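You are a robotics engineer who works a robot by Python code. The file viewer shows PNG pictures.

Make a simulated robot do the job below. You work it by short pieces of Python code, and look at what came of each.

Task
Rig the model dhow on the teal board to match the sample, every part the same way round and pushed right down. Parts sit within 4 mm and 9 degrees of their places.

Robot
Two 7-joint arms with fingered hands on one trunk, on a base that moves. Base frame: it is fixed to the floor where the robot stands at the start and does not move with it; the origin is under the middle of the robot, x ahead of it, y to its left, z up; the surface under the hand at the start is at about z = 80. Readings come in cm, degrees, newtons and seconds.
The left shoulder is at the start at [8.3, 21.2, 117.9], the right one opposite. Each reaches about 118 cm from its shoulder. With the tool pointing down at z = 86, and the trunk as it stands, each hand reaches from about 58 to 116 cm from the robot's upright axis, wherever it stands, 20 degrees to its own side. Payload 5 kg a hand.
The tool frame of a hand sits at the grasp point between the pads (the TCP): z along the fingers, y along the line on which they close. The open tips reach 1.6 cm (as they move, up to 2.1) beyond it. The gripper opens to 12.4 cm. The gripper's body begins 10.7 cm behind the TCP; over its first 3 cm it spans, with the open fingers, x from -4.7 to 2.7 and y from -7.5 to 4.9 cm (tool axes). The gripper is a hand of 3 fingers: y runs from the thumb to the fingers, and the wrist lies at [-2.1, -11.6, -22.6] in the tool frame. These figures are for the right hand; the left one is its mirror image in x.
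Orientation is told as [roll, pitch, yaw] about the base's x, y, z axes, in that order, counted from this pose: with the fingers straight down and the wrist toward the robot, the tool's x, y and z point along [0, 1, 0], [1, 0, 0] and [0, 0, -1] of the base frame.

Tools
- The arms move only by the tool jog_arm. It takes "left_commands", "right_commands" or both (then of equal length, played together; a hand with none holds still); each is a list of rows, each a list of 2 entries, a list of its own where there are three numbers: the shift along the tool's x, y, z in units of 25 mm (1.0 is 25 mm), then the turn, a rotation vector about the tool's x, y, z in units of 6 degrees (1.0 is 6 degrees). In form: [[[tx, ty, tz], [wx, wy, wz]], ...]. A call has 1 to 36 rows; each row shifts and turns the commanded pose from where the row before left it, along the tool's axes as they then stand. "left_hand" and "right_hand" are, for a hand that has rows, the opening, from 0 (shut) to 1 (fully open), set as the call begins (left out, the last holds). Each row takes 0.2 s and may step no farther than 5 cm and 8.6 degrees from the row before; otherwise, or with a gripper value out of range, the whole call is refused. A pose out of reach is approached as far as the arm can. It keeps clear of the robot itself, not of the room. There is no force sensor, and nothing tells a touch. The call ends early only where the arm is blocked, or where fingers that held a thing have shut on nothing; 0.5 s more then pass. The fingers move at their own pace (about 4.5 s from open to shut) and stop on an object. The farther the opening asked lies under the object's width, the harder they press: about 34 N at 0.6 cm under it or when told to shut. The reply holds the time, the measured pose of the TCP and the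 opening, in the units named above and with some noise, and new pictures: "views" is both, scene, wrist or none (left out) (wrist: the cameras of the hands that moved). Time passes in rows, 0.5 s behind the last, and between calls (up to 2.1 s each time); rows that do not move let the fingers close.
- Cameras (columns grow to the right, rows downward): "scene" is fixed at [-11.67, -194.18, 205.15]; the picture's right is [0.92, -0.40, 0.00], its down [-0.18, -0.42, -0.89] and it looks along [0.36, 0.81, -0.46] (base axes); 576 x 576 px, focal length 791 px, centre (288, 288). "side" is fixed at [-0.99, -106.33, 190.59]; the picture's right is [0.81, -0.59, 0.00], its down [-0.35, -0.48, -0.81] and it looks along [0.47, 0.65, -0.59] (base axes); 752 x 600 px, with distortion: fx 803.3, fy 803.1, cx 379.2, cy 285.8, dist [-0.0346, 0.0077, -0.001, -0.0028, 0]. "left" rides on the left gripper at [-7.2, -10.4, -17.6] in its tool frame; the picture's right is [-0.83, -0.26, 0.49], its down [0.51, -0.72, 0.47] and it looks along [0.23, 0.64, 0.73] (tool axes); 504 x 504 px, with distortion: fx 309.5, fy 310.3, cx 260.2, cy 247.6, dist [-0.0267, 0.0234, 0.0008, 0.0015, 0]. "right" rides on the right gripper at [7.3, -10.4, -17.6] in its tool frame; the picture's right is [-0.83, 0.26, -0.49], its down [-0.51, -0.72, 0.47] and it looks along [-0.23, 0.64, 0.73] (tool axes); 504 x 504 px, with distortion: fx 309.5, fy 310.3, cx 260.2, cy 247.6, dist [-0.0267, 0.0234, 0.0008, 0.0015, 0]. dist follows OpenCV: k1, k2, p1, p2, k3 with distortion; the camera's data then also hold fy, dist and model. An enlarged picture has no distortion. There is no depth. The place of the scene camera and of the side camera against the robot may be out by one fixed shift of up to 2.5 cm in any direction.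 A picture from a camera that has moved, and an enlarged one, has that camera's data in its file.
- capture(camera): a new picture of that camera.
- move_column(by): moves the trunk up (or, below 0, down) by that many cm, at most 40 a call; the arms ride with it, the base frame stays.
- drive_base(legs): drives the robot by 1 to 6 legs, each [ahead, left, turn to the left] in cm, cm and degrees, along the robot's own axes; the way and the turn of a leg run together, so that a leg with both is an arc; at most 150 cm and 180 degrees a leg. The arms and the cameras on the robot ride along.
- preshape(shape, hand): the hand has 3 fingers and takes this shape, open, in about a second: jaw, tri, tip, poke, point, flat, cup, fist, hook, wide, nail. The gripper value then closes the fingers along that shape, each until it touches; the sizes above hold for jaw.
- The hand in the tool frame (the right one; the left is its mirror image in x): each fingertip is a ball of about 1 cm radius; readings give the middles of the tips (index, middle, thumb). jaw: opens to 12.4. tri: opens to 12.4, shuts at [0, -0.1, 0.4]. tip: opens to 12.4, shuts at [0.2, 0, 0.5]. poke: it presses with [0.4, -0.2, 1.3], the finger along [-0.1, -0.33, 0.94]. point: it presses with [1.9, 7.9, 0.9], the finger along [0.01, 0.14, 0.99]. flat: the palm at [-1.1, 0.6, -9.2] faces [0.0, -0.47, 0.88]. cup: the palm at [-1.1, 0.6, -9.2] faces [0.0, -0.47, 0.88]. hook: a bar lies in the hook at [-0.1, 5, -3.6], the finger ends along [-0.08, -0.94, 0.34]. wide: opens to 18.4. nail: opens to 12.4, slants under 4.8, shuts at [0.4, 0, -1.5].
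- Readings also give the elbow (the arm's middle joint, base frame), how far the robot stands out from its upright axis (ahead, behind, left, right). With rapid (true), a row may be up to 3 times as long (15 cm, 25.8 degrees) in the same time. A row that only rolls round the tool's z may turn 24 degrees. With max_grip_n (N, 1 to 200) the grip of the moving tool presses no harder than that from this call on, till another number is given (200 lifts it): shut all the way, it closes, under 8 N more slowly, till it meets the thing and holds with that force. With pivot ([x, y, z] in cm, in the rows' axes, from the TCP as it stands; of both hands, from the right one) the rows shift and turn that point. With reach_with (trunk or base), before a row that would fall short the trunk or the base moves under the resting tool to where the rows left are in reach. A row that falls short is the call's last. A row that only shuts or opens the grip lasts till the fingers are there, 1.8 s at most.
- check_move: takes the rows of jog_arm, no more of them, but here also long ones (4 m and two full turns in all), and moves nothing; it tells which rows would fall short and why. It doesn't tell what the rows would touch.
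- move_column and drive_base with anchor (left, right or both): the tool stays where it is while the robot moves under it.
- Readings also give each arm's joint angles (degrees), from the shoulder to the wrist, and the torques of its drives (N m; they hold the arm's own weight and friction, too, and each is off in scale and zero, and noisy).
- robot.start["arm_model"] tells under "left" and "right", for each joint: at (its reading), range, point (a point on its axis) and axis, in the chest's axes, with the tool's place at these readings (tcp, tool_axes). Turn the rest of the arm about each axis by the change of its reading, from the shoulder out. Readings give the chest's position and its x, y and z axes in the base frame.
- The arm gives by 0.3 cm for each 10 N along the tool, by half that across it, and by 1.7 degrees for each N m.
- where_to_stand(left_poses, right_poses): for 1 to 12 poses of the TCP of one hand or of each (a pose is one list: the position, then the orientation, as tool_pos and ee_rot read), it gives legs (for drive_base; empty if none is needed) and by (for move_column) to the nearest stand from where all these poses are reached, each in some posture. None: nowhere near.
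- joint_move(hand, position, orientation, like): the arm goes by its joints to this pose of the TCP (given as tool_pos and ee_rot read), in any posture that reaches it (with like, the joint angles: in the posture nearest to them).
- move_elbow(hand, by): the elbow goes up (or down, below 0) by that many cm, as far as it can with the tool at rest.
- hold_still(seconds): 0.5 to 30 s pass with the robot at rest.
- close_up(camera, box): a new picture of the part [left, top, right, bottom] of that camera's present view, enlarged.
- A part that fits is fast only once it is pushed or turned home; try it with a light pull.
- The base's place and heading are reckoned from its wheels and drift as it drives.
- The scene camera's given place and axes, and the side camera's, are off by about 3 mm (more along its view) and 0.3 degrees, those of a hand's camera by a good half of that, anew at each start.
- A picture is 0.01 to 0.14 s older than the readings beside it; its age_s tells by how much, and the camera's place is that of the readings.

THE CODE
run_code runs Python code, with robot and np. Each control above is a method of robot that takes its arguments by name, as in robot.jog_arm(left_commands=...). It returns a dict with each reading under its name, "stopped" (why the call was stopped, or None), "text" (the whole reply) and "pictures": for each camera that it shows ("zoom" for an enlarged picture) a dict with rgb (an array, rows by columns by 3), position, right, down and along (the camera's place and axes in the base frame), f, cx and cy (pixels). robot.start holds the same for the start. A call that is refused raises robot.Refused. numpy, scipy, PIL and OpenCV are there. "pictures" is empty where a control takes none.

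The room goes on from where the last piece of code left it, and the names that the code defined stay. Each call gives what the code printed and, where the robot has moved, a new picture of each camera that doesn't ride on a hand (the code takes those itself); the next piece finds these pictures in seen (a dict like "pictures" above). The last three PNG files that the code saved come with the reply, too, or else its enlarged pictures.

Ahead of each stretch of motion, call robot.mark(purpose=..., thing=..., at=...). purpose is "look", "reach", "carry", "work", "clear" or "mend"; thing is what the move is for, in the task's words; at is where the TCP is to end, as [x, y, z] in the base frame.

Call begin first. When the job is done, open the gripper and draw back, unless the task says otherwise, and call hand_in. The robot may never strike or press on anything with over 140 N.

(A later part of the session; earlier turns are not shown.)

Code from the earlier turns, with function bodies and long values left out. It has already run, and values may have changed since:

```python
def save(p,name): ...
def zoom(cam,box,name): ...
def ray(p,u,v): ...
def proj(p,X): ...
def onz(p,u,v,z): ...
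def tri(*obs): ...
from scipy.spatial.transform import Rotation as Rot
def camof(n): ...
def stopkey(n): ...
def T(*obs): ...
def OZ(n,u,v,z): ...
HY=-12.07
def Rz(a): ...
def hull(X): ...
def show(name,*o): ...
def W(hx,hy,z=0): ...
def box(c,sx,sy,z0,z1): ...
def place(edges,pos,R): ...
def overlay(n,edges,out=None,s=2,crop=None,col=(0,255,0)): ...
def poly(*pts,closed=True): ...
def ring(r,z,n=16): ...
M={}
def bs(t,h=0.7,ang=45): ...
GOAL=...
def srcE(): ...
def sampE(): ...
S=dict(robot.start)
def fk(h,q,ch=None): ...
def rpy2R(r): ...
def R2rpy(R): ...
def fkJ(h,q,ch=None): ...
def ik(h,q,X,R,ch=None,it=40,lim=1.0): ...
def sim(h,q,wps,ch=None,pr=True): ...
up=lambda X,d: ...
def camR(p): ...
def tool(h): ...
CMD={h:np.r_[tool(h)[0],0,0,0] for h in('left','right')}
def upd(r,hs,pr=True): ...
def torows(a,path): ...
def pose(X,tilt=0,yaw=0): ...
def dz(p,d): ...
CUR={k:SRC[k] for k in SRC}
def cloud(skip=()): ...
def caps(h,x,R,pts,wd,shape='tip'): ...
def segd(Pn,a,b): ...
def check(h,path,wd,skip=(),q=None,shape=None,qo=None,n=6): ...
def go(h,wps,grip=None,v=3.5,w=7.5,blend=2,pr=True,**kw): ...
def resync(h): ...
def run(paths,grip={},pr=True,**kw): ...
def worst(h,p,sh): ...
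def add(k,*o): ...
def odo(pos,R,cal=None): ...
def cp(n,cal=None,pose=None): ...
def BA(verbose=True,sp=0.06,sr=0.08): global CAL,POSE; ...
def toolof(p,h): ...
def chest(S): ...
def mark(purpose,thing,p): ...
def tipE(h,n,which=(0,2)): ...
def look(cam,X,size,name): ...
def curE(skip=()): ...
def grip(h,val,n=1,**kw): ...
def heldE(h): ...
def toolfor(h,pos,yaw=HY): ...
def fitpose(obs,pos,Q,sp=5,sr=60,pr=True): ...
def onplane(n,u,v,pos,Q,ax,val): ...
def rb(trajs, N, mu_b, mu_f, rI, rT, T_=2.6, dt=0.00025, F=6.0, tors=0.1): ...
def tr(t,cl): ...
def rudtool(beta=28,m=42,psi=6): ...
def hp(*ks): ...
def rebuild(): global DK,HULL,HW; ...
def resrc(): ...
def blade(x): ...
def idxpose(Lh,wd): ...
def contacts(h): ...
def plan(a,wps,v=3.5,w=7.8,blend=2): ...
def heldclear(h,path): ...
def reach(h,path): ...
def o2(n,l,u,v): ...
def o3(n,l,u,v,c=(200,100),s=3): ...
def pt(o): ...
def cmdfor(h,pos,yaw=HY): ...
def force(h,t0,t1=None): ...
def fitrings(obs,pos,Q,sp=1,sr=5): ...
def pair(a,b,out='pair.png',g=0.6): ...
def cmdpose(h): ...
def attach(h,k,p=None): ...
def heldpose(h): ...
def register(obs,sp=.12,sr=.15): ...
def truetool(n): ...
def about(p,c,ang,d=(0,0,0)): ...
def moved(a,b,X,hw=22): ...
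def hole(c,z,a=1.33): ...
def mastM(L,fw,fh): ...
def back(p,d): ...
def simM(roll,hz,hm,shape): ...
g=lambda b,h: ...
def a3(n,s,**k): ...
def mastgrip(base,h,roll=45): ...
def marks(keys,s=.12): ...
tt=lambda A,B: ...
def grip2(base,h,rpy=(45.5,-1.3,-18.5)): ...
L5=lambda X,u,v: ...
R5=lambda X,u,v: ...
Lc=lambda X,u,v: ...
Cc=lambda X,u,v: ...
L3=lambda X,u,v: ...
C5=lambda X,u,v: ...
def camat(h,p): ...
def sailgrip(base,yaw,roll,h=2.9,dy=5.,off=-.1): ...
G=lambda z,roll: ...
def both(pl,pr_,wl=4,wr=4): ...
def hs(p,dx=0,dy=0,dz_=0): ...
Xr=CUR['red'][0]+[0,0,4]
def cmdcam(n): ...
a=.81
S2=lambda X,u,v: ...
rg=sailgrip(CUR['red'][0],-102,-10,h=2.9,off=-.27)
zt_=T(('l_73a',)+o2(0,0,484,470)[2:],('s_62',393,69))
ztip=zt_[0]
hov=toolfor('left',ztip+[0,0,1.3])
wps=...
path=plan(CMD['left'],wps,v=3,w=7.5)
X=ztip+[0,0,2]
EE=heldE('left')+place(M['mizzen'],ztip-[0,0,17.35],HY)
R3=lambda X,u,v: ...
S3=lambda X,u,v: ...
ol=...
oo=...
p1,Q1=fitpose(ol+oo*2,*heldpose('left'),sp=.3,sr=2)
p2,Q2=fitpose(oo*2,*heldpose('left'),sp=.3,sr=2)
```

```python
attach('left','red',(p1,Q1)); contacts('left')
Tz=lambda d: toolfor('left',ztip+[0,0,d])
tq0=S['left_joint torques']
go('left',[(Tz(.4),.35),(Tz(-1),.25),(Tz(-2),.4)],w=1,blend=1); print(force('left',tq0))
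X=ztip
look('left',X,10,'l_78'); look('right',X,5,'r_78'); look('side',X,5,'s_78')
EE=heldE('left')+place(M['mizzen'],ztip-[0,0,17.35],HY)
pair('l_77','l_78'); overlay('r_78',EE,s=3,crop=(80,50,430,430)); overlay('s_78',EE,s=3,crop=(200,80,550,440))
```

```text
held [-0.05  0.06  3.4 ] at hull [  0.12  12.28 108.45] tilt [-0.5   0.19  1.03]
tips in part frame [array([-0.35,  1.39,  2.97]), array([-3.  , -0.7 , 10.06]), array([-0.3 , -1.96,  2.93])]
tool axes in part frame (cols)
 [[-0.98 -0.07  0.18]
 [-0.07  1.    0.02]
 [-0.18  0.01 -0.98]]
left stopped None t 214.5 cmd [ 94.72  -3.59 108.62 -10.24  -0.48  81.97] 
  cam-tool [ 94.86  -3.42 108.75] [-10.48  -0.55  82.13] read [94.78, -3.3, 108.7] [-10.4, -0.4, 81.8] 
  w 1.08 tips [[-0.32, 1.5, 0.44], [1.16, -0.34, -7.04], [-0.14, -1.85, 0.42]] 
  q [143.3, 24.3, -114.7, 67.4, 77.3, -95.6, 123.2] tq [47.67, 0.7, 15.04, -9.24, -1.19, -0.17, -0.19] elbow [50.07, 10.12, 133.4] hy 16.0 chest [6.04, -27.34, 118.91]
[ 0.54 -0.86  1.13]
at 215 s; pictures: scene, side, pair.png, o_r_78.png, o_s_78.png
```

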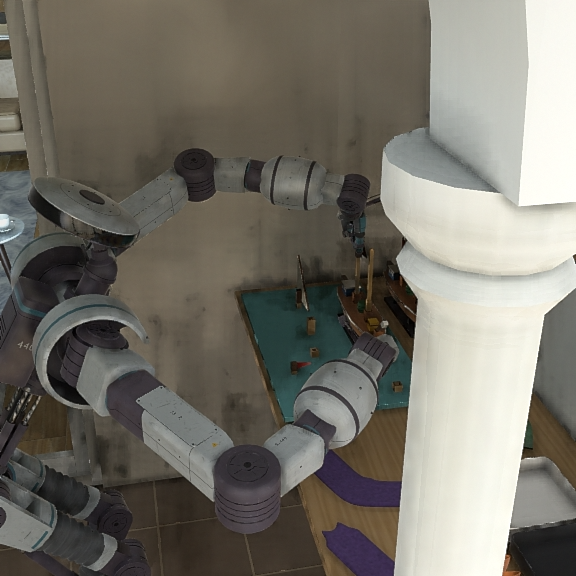

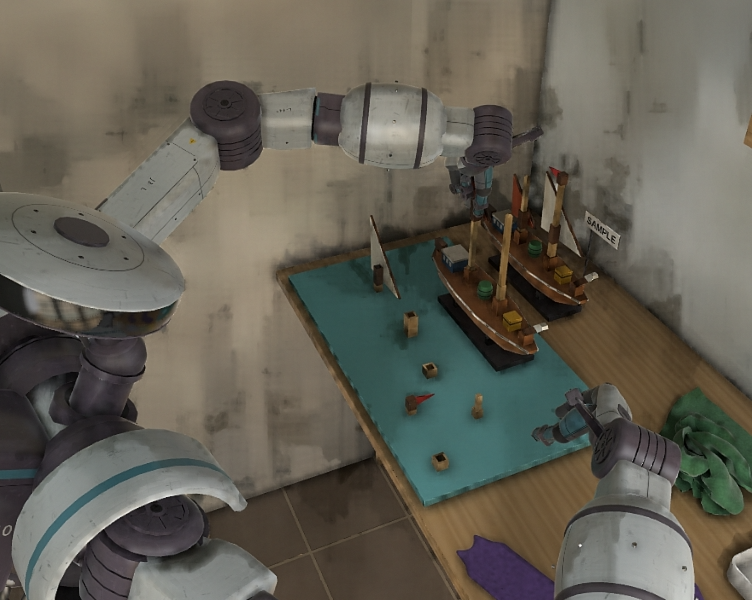

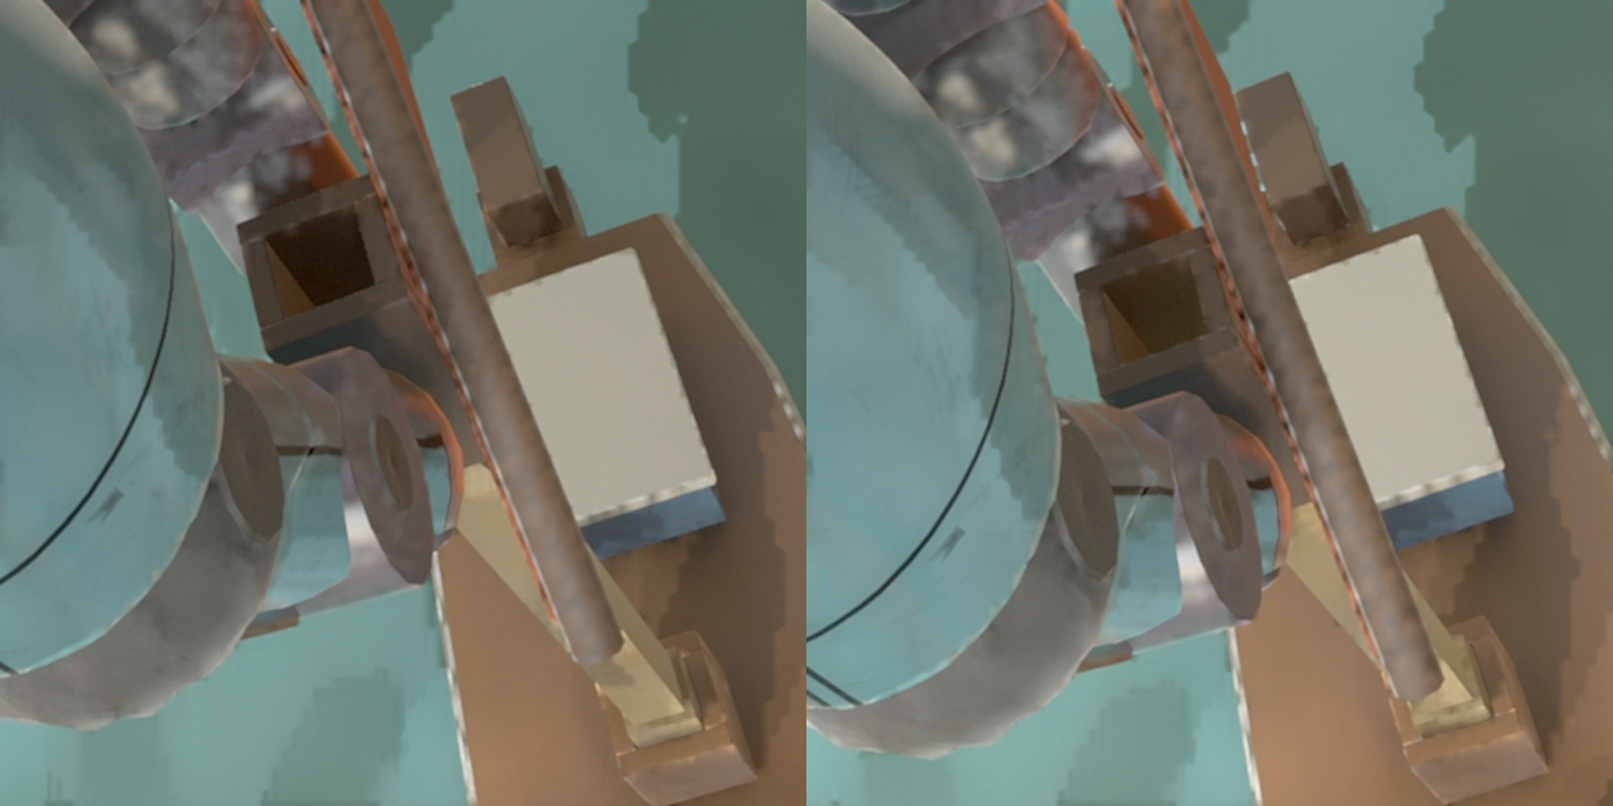

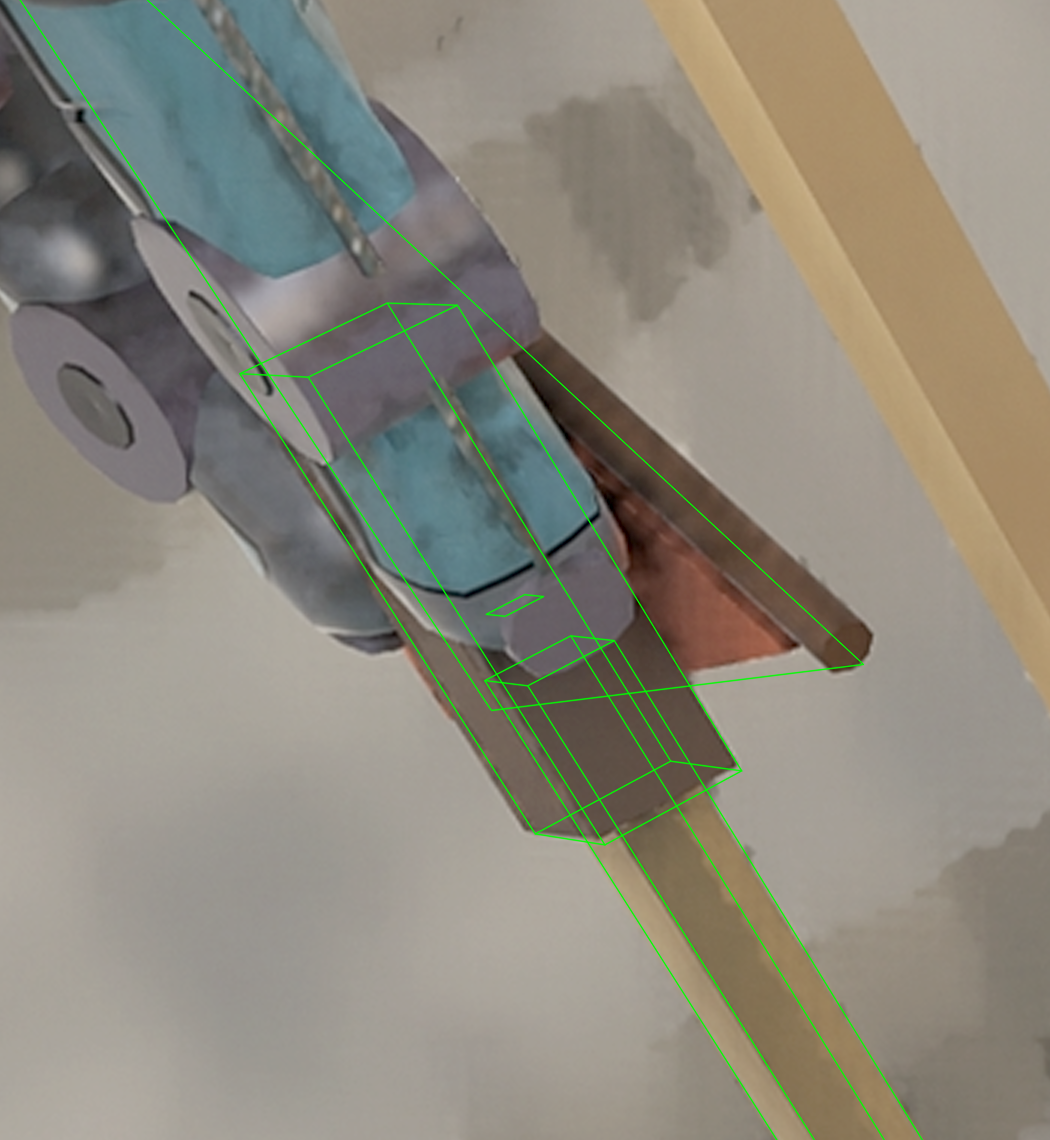

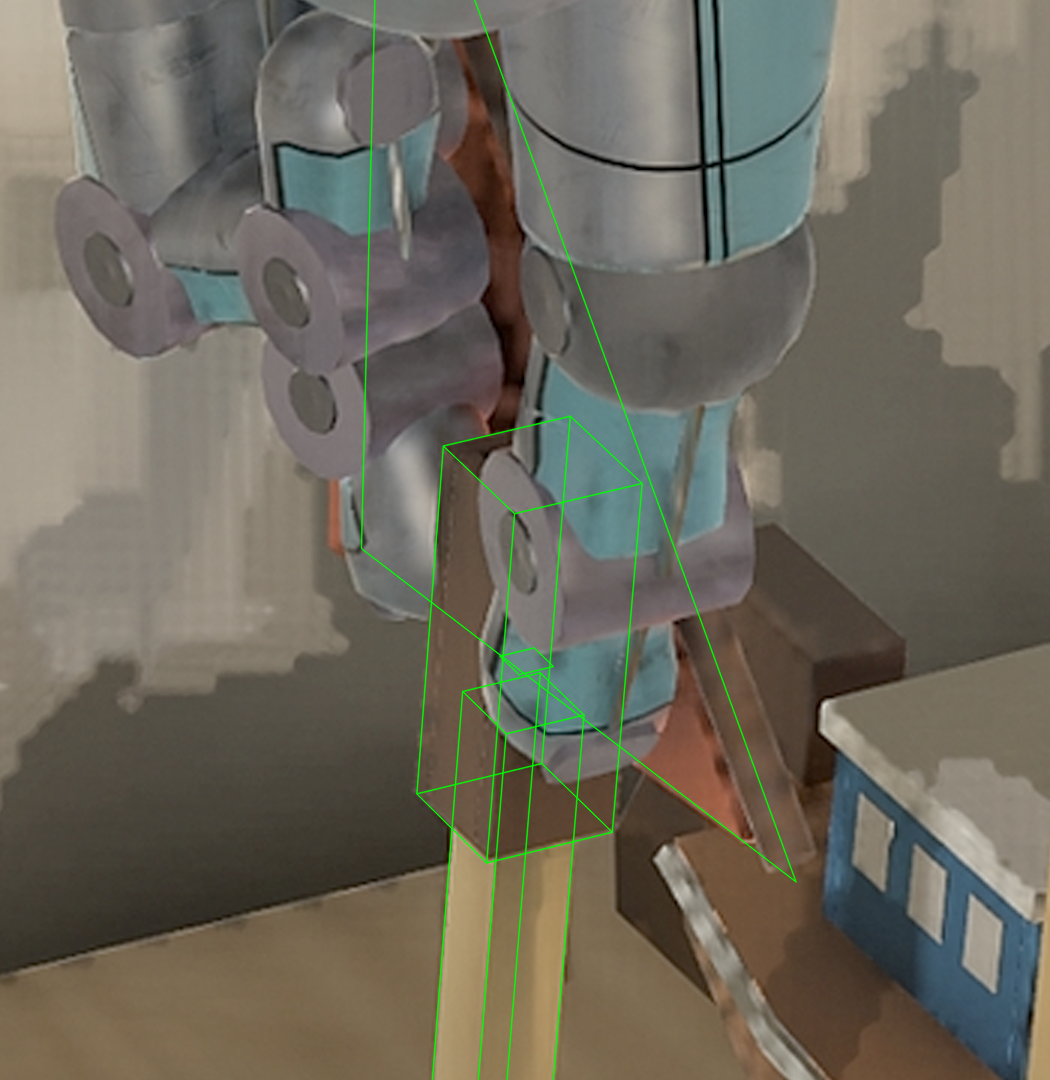

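```python
zb=W(*GOAL['mizzen'][:2],93.93)
def slide(z,ang):
    c=ztip+(zb-ztip)*(ztip[2]-z)/(ztip[2]-zb[2]); p=toolfor('left',c); piv=c+Rz(HY)@[-.32,0,2.95]
    dR=Rot.from_rotvec(Rz(HY)@[0,1,0]*np.radians(-ang)).as_matrix()
    return np.r_[piv+dR@(p[:3]-piv),R2rpy(dR@rpy2R(p[3:]))]
print(slide(99,26))
path=plan(CMD['left'],[slide(103.3,0),slide(99,26),slide(98,26)],v=.6,w=3,blend=1.5); q=check('left',path,1.5,skip=['red'])
p2=plan(path[-1],[slide(93.5,26)],v=.6); check('left',p2,1.5,skip=['red'],q=q); assert reach('left',np.vstack([path,p2]))
mark('work','red sail',slide(93.9,26))
tq0=S['left_joint torques']
run({'left':path})
X=W(0,12,101)
look('left',X,12,'l_79'); look('right',X+[0,0,2],16,'r_79'); look('side',X+[0,0,6],24,'s_79')
EE=place(M['red'],W(*GOAL['mizzen'][:2],98),HY)+place(M['mizzen'],ztip-[0,0,17.35],HY)
overlay('r_79',EE,s=2); overlay('l_79',[],s=2); overlay('s_79',[],s=1)
```

```text
[ 94.59  -3.63 102.16 -36.17   1.34  81.77]
rows 16 ikerr 0.00 q [ 140   34 -118   89   57  -81  155] elb [ 48.  17. 130.] [('mizzen', (0.2, 'idx', 15)), ('main', (5.8, 'cam', 15)), ('hull', (6.8, 'idx', 15)), ('cabin', (7.0, 'idx', 15)), ('barrel', (7.2, 'thumb', 15)), ('rudder', (12.7, 'idx', 15))]
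rows 10 ikerr 0.00 q [ 137   34 -119   89   54  -79  158] elb [ 48.  17. 127.] [('mizzen', (0.2, 'idx', 9)), ('hull', (2.3, 'idx', 9)), ('main', (2.7, 'cam', 9)), ('cabin', (2.9, 'idx', 9)), ('barrel', (3.2, 'thumb', 9)), ('rudder', (9.9, 'mid', 9))]
every row is in reach
left stopped None t 218.1 cmd [ 94.59  -3.64 101.16 -36.17   1.34  81.77] 
  cam-tool [ 94.69  -3.55 101.23] [-36.19   1.31  82.08] read [94.63, -3.25, 101.14] [-36.1, 1.4, 81.7] 
  w 1.19 tips [[-0.26, 1.4, 0.58], [1.16, -0.34, -7.04], [0.0, -1.77, 0.27]] 
  q [139.9, 34.1, -117.6, 89.1, 56.8, -81.2, 155.2] tq [42.32, -4.17, 18.39, -8.4, -1.31, -0.11, -0.29] elbow [47.75, 18.02, 129.57] hy 23.3 chest [5.96, -27.25, 118.95]
at 218 s; pictures: scene, side, o_r_79.png, o_l_79.png, o_s_79.png
```

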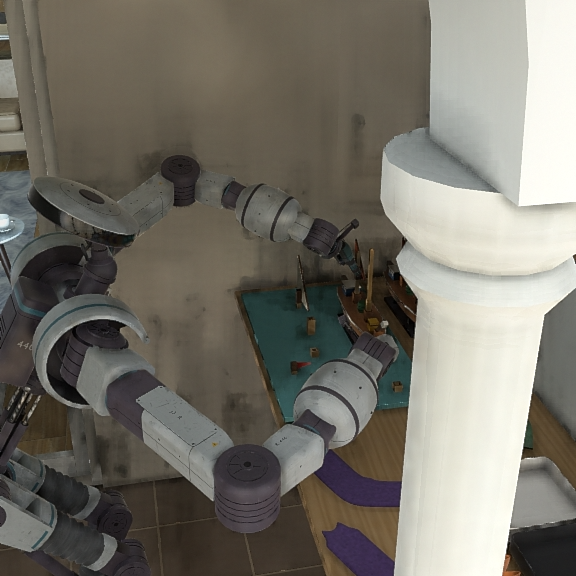

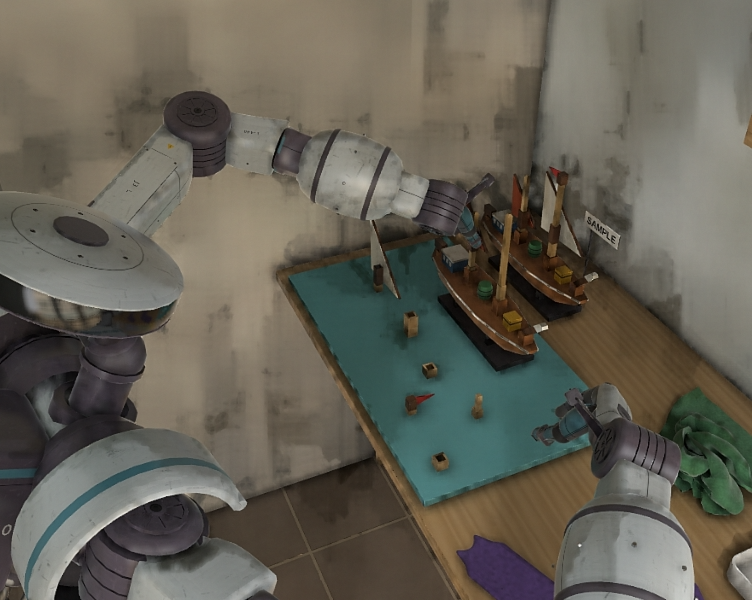

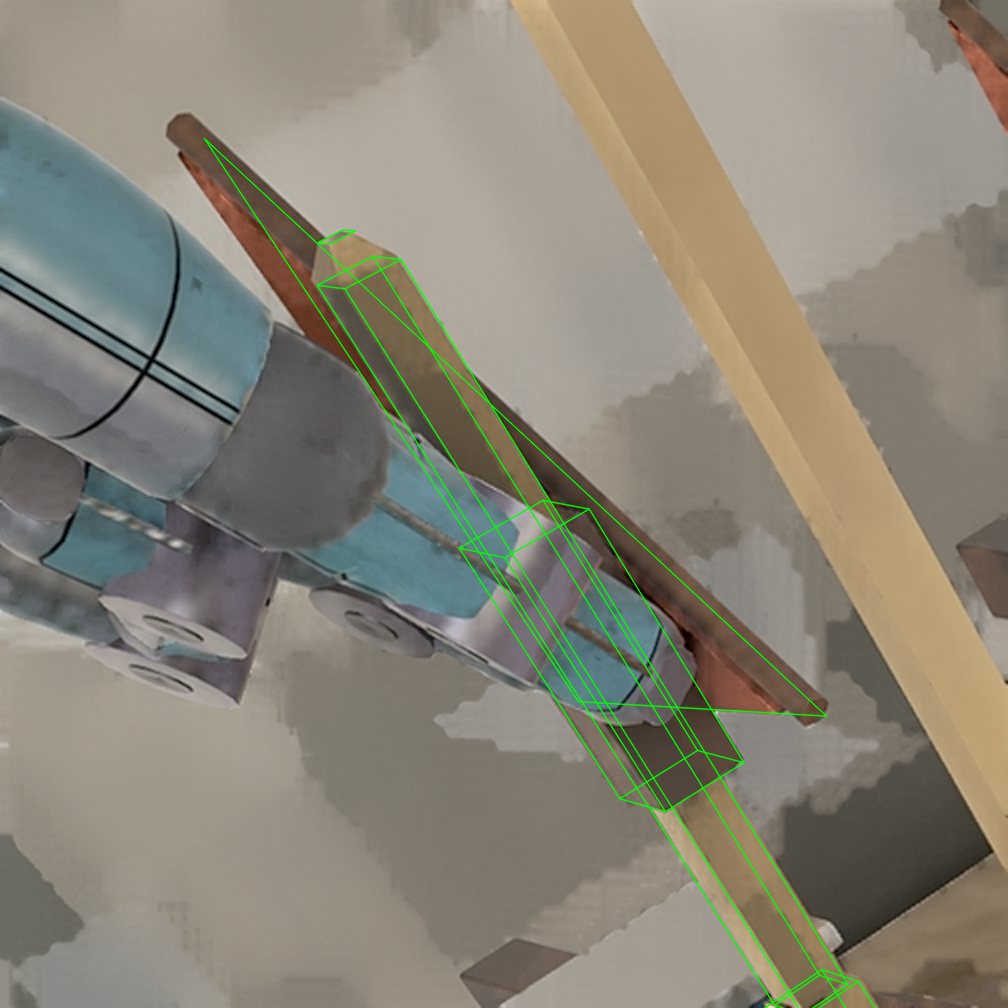

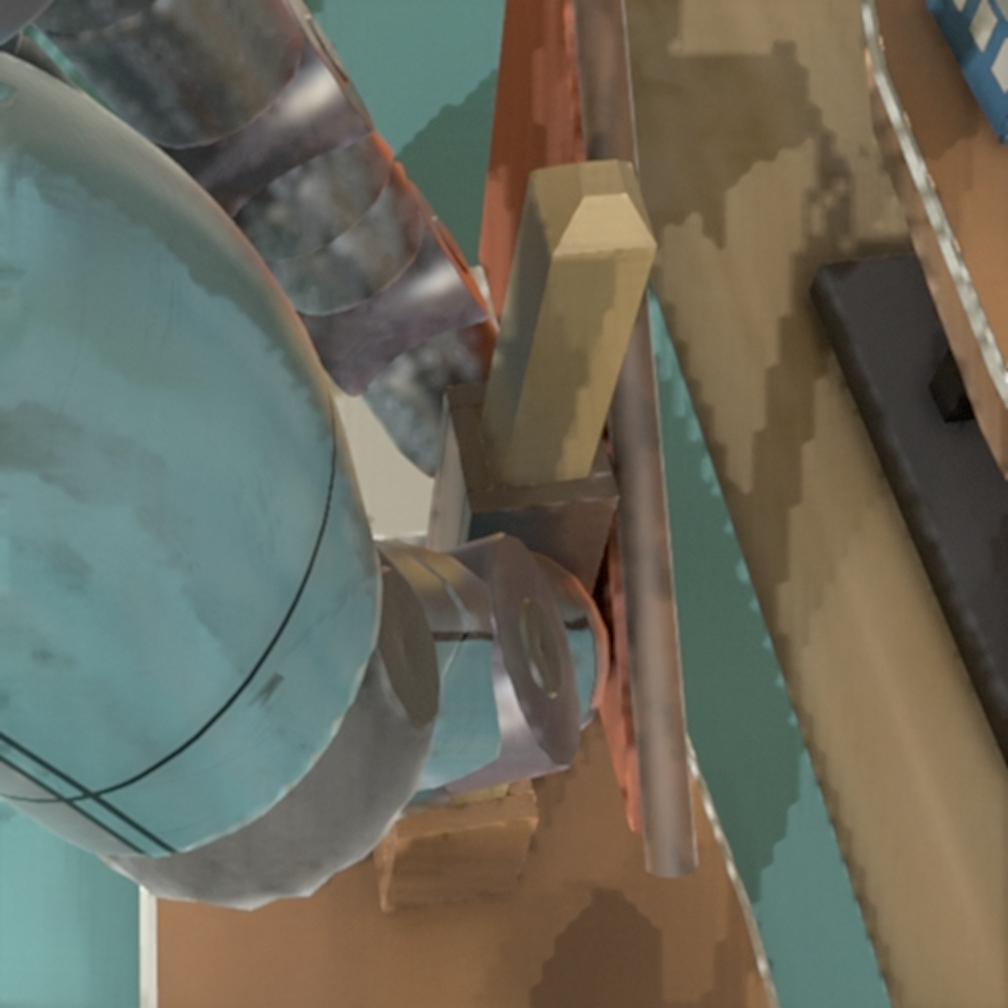

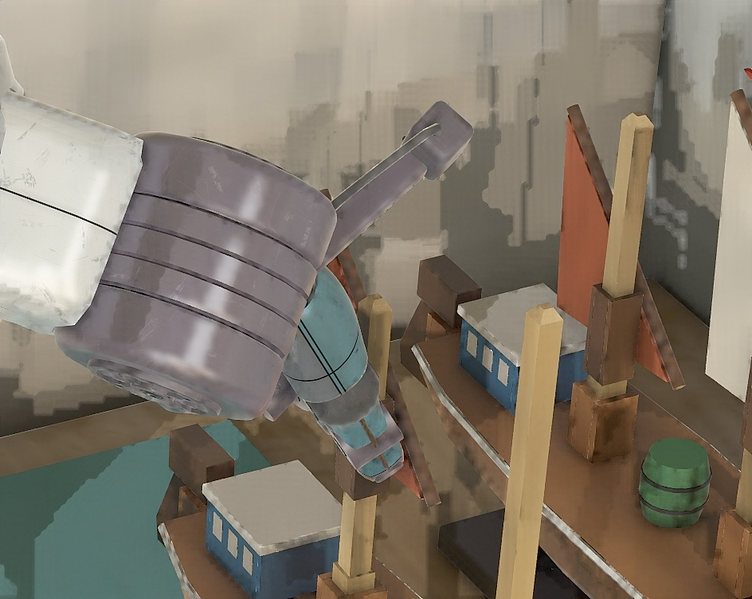

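```python
go('left',[slide(94.5,26)],v=.6,blend=1,pr=False) if False else None
tq0=S['left_joint torques']
go('left',[(slide(94.3,26),.6),(slide(93.5,26),.2)],blend=1); print(force('left',tq0))
X=W(0,12,95)
look('right',X,8,'r_80'); look('side',X,8,'s_80'); look('right',CUR['white'][0]+[0,0,4],12,'r_80w')
EE=place(M['red'],zb,HY)+place(M['mizzen'],ztip-[0,0,17.35],HY)
overlay('r_80',[],s=3,crop=(80,80,430,430)); overlay('s_80',[],s=3,crop=(200,120,550,470)); overlay('r_80w',curE(),s=2)
```

```text
left stopped None t 220.8 cmd [ 94.59  -3.67  96.66 -36.17   1.34  81.77] 
  cam-tool [94.6  -3.51 97.06] [-36.2    1.27  82.07] read [94.59, -3.35, 96.96] [-36.2, 1.3, 81.8] 
  w 1.2 tips [[-0.35, 1.5, 0.45], [1.16, -0.34, -7.04], [0.07, -1.77, 0.34]] 
  q [135.3, 34.6, -115.4, 89.0, 52.8, -81.4, 156.6] tq [40.11, -1.79, 16.72, -5.01, -0.59, 0.2, -0.36] elbow [48.41, 18.03, 126.08] hy 23.4 chest [6.07, -27.27, 118.74]
[2.84 0.99 2.28]
at 221 s; pictures: scene, side, o_r_80.png, o_s_80.png, o_r_80w.png
```

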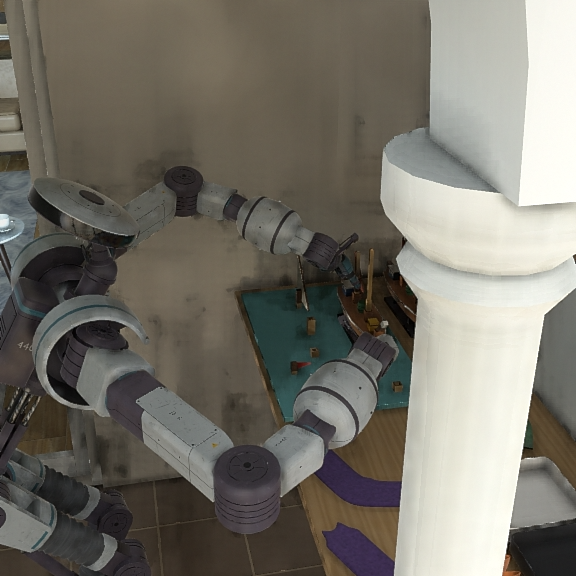

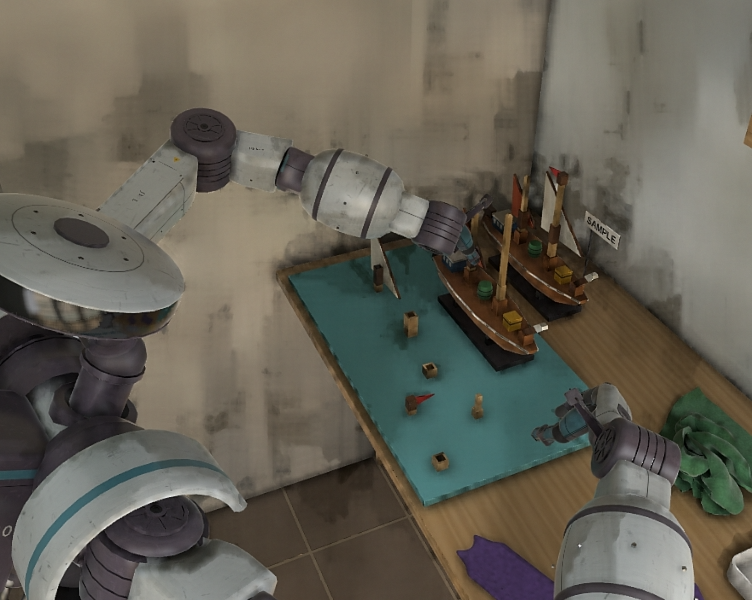

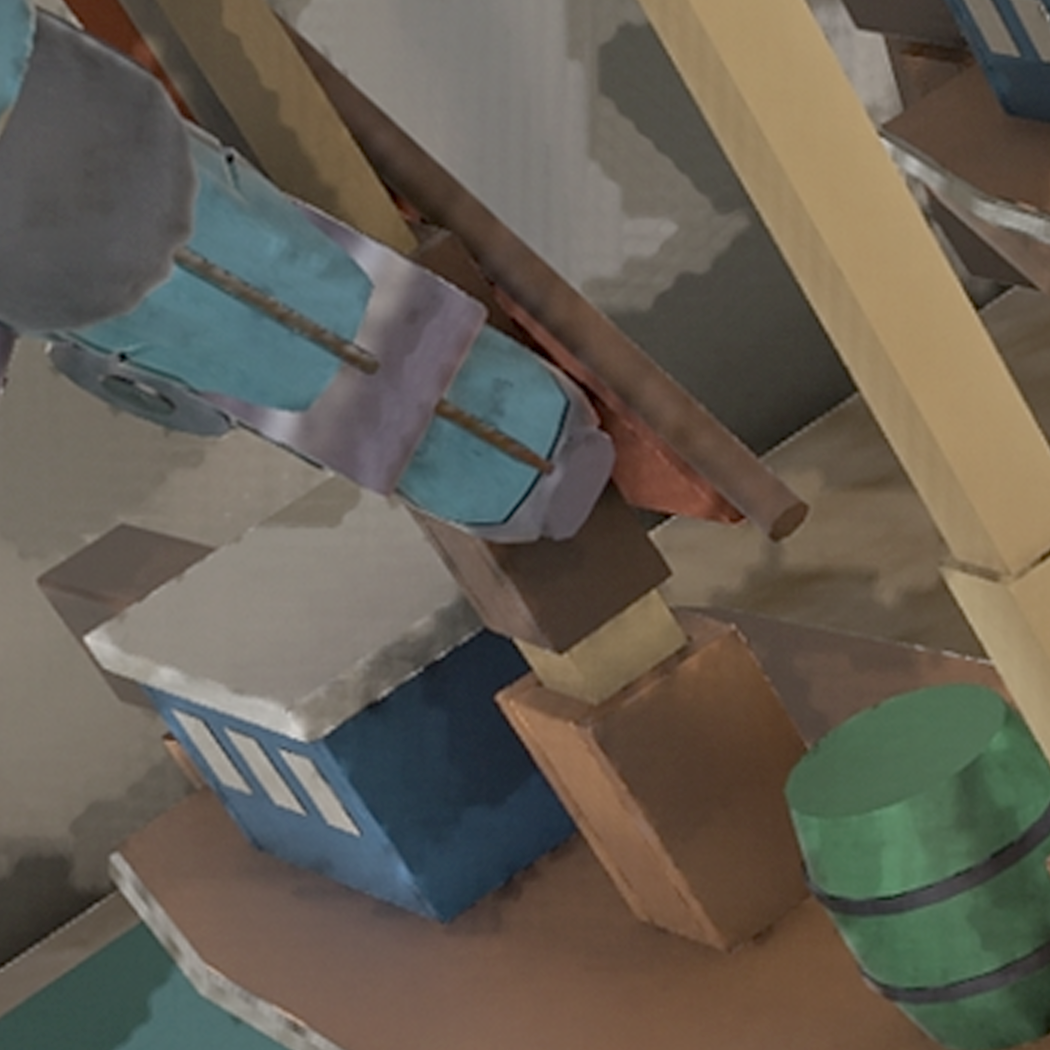

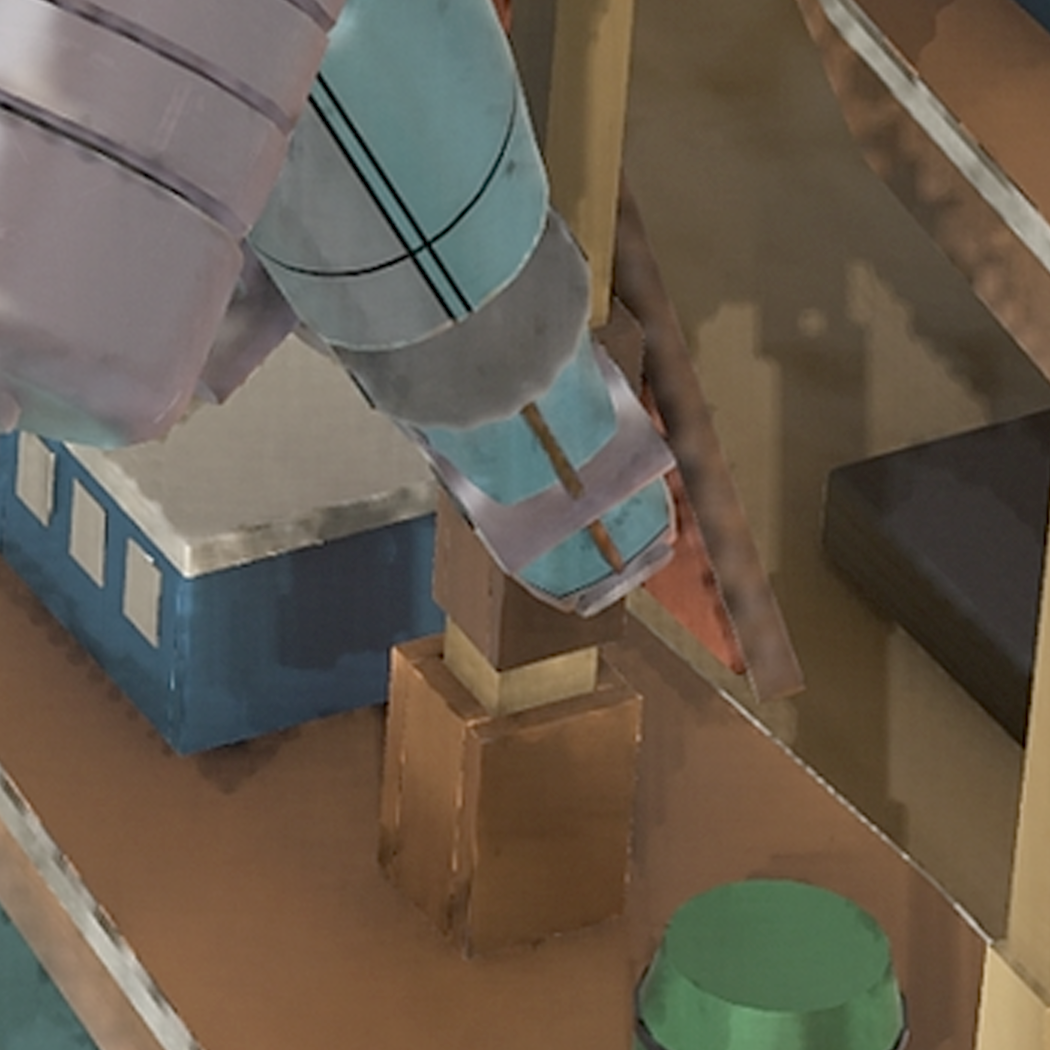

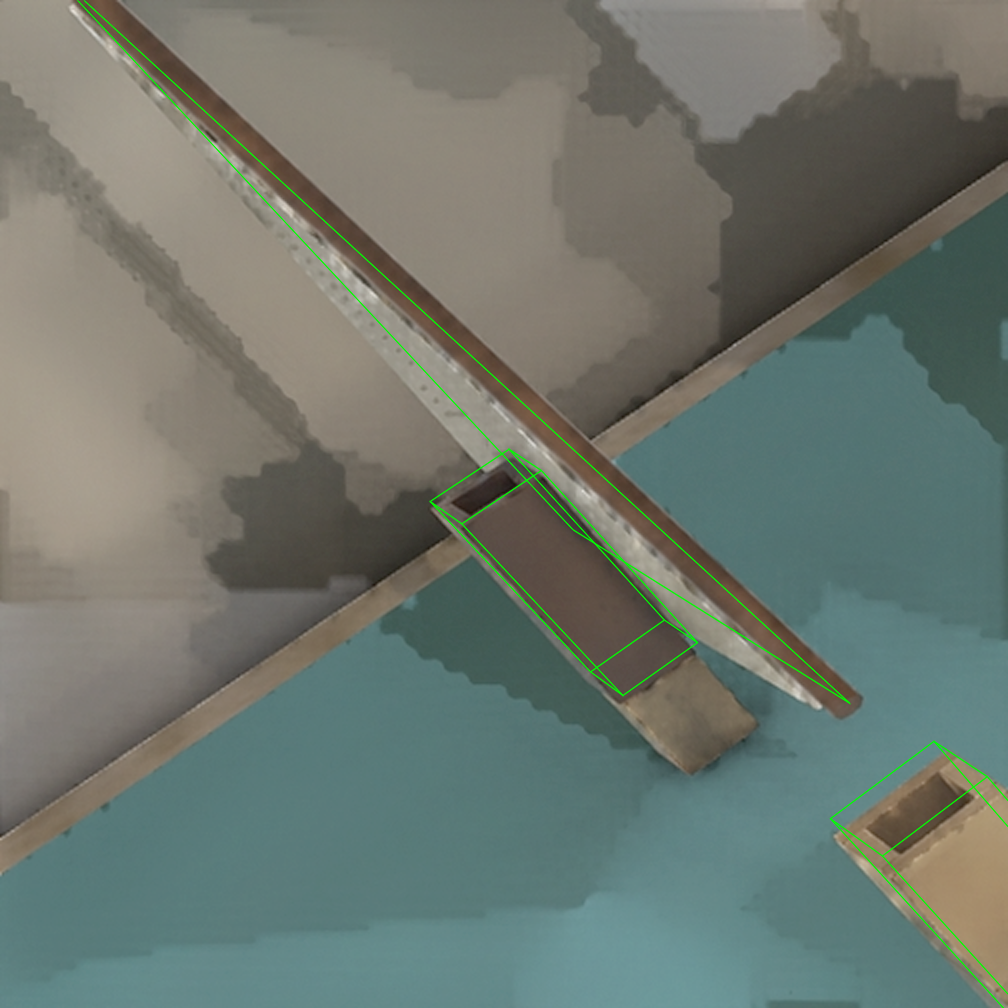

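```python
CUR['red']=(zb,HY)
M['white']=box((0,0),1.62,1.62,0,4.55)+poly((1.25,-9,1.25),(1.05,5.8,.4),(1.3,7.5,14))
obs=[o2('l_73c',(a,-a,4.55),464,392),o2('l_73c',(-a,-a,4.55),567,508),o2('l_73c',(-a,a,4.55),484,628),o2('l_73c',(a,a,4.55),383,508),o2('l_73c',(-a,-a,0),694,508),
o2('r_80w',(-a,a,4.55),430,506),o2('r_80w',(-a,-a,4.55),462,530),o2('r_80w',(a,-a,4.55),535,477),o2('r_80w',(-a,-a,0),622,704),o2('r_80w',(a,-a,0),695,654)]
wpos,wQ=fitpose(obs,*CUR['white'],sp=.3,sr=1.); print(hull(wpos)); CUR['white']=(wpos+wQ@[0,0,3]-[0,0,3],HY)
wg=sailgrip(CUR['white'][0],78,-32,h=3.0,off=-.27)
a0=slide(93.9,26)
wps=[(back(a0,4.5),1.5),pose(W(-13,12.5,100),-34,82),pose(W(-19.5,21,95),-32,83),back(wg,6),(back(wg,2),1.2)]
path=plan(a0,wps,v=3); q=check('left',path,3.8); check('left',plan(path[-1],[wg],1),3,q=q); assert reach('left',path)
mark('clear','red sail',back(a0,4.5))
run({'left':np.array([a0]*4)},{'left':3.8/12},pr=False); print(S['left_width'])
assert S['left_width']>2.3
mark('reach','white sail',wg)
run({'left':path})
Xw=CUR['white'][0]+[0,0,4]
look('left',Xw,12,'l_81'); cmdcam('l_81'); look('right',Xw,12,'r_81'); look('side',W(0,8,99),26,'s_81')
for n in('l_81','r_81'): overlay(n,curE()+tipE('left',n),s=2)
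overlay('s_81',[],s=1)
```

```text
shift [-0.09 -0.14 -0.04] turn [-0.36  0.79 -0.08] sd [0.04 0.05 0.04 0.59 0.53 0.73] px [2.  1.6 0.9 1.3 1.9 2.3 3.3 4.2 2.4 3.2]
[-14.88  26.98  83.61]
rows 18 ikerr 0.02 q [ 136   57 -124  106   44  -78  155] elb [ 36.  32. 123.] [('red', (1.0, 'idx', 0)), ('white', (1.1, 'thumb', 17)), ('mizzen', (1.3, 'idx', 0)), ('cabin', (3.0, 'idx', 0)), ('main', (3.2, 'cam', 0)), ('barrel', (3.3, 'thumb', 0))]
rows 4 ikerr 0.01 q [ 135   55 -124  103   43  -76  156] elb [ 37.  31. 123.] [('white', (0.7, 'thumb', 2)), ('table', (3.5, 'thumb', 3)), ('wall', (7.5, 'elbow', 0)), ('rholder', (11.3, 'thumb0', 3)), ('hull', (11.7, 'thumb', 3)), ('cabin', (12.9, 'thumb', 3))]
every row is in reach
3.63
left stopped None t 225.9 cmd [ 82.29  14.45  88.49 -32.     0.    83.  ] 
  cam-tool [82.36 14.4  88.77] [-32.05  -0.15  83.09] read [82.35, 14.71, 88.55] [-31.9, 0.1, 83.0] 
  w 4.0 tips [[-0.06, 2.91, 0.5], [1.26, -0.41, -5.77], [-0.03, -3.08, 0.33]] 
  q [132.6, 57.7, -118.7, 105.4, 42.5, -79.5, 153.7] tq [33.65, -3.99, 18.79, -3.3, -1.48, -0.33, -0.17] elbow [35.96, 32.58, 121.7] hy 35.0 chest [5.97, -27.18, 118.8]
cmdcam [-0.07  0.1  -0.24 -0.14  0.06 -0.09]
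at 226 s; pictures: scene, side, o_l_81.png, o_r_81.png, o_s_81.png
```

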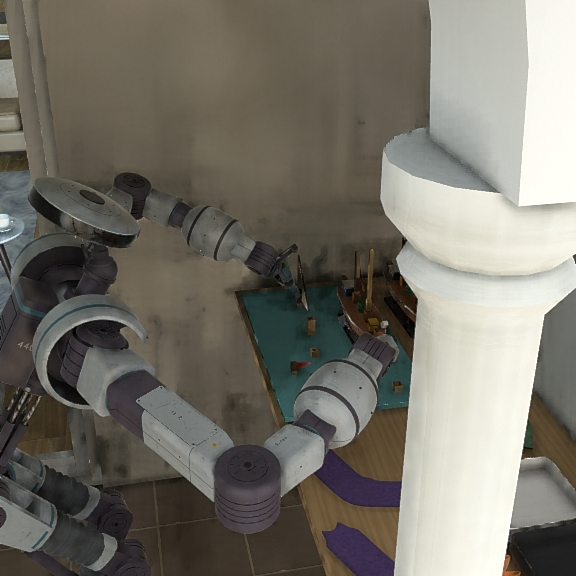

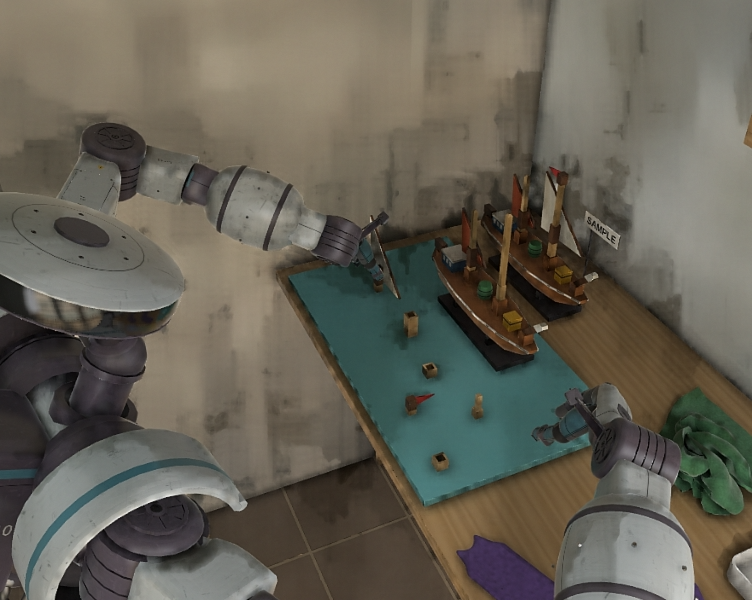

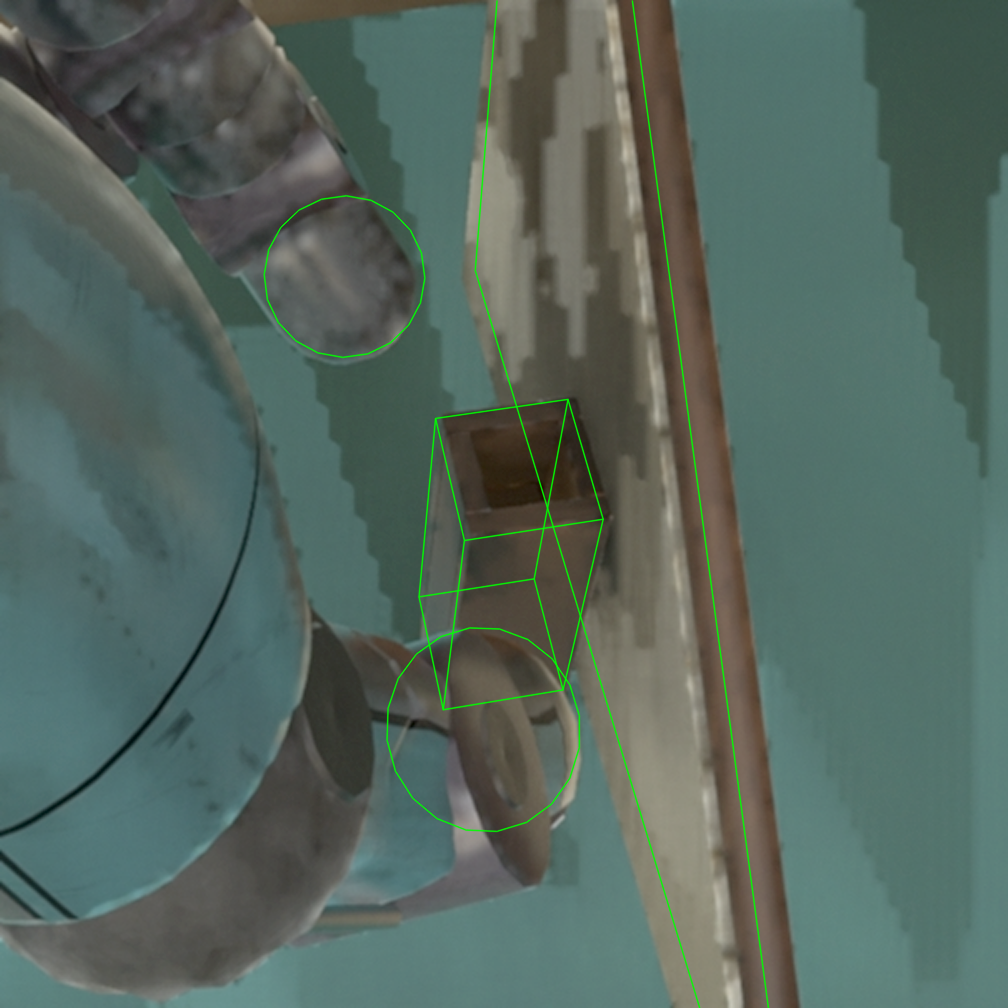

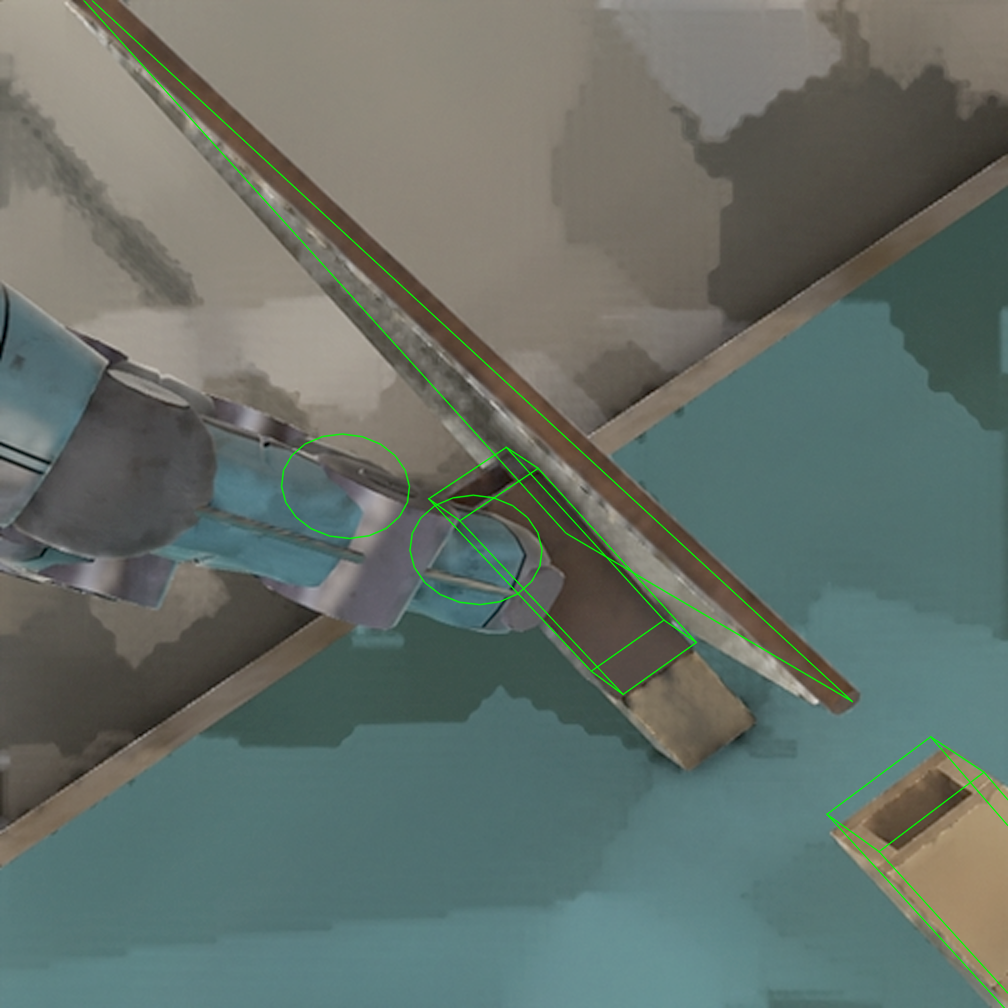

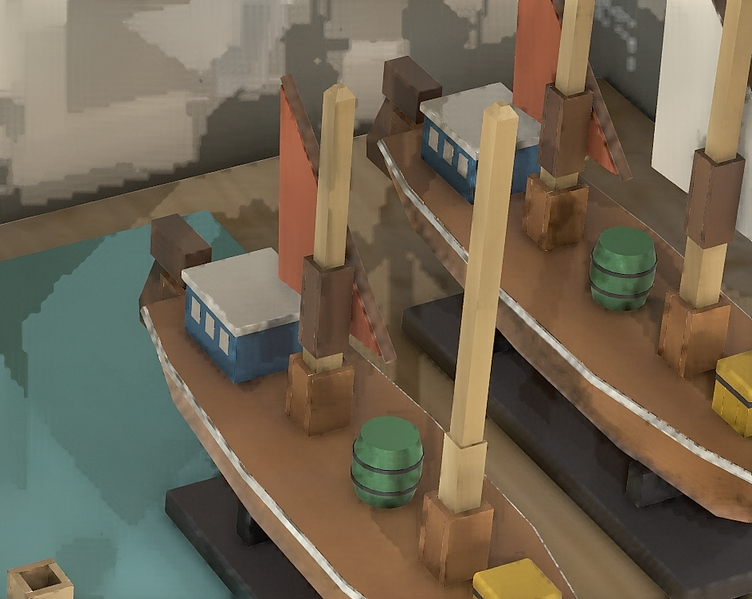

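```python
wg=hs(wg,.04); CUR['white']=(CUR['white'][0]+Rz(HY)@[.04,0,0],HY)
go('left',[wg],grip=2.7/12,v=.6,blend=1,pr=False)
look('left',Xw,10,'l_82')
grip('left',0,max_grip_n=10,pr=False)
if S['left_width']>1.9: grip('left',0,pr=False)
print(S['left_width'],S['left_fingertips'])
look('left',Xw,10,'l_83'); look('right',Xw,12,'r_83'); cmdcam('l_83')
pair('l_82','l_83'); overlay('r_83',curE(),s=2); overlay('l_83',curE(),s=2)
```

```text
1.18 [[-0.29, 1.38, 0.48], [1.32, -0.4, -6.41], [-0.02, -1.84, 0.44]]
cmdcam [-0.06  0.05 -0.14 -0.1   0.02 -0.1 ]
at 229 s; pictures: scene, side, pair.png, o_r_83.png, o_l_83.png
```

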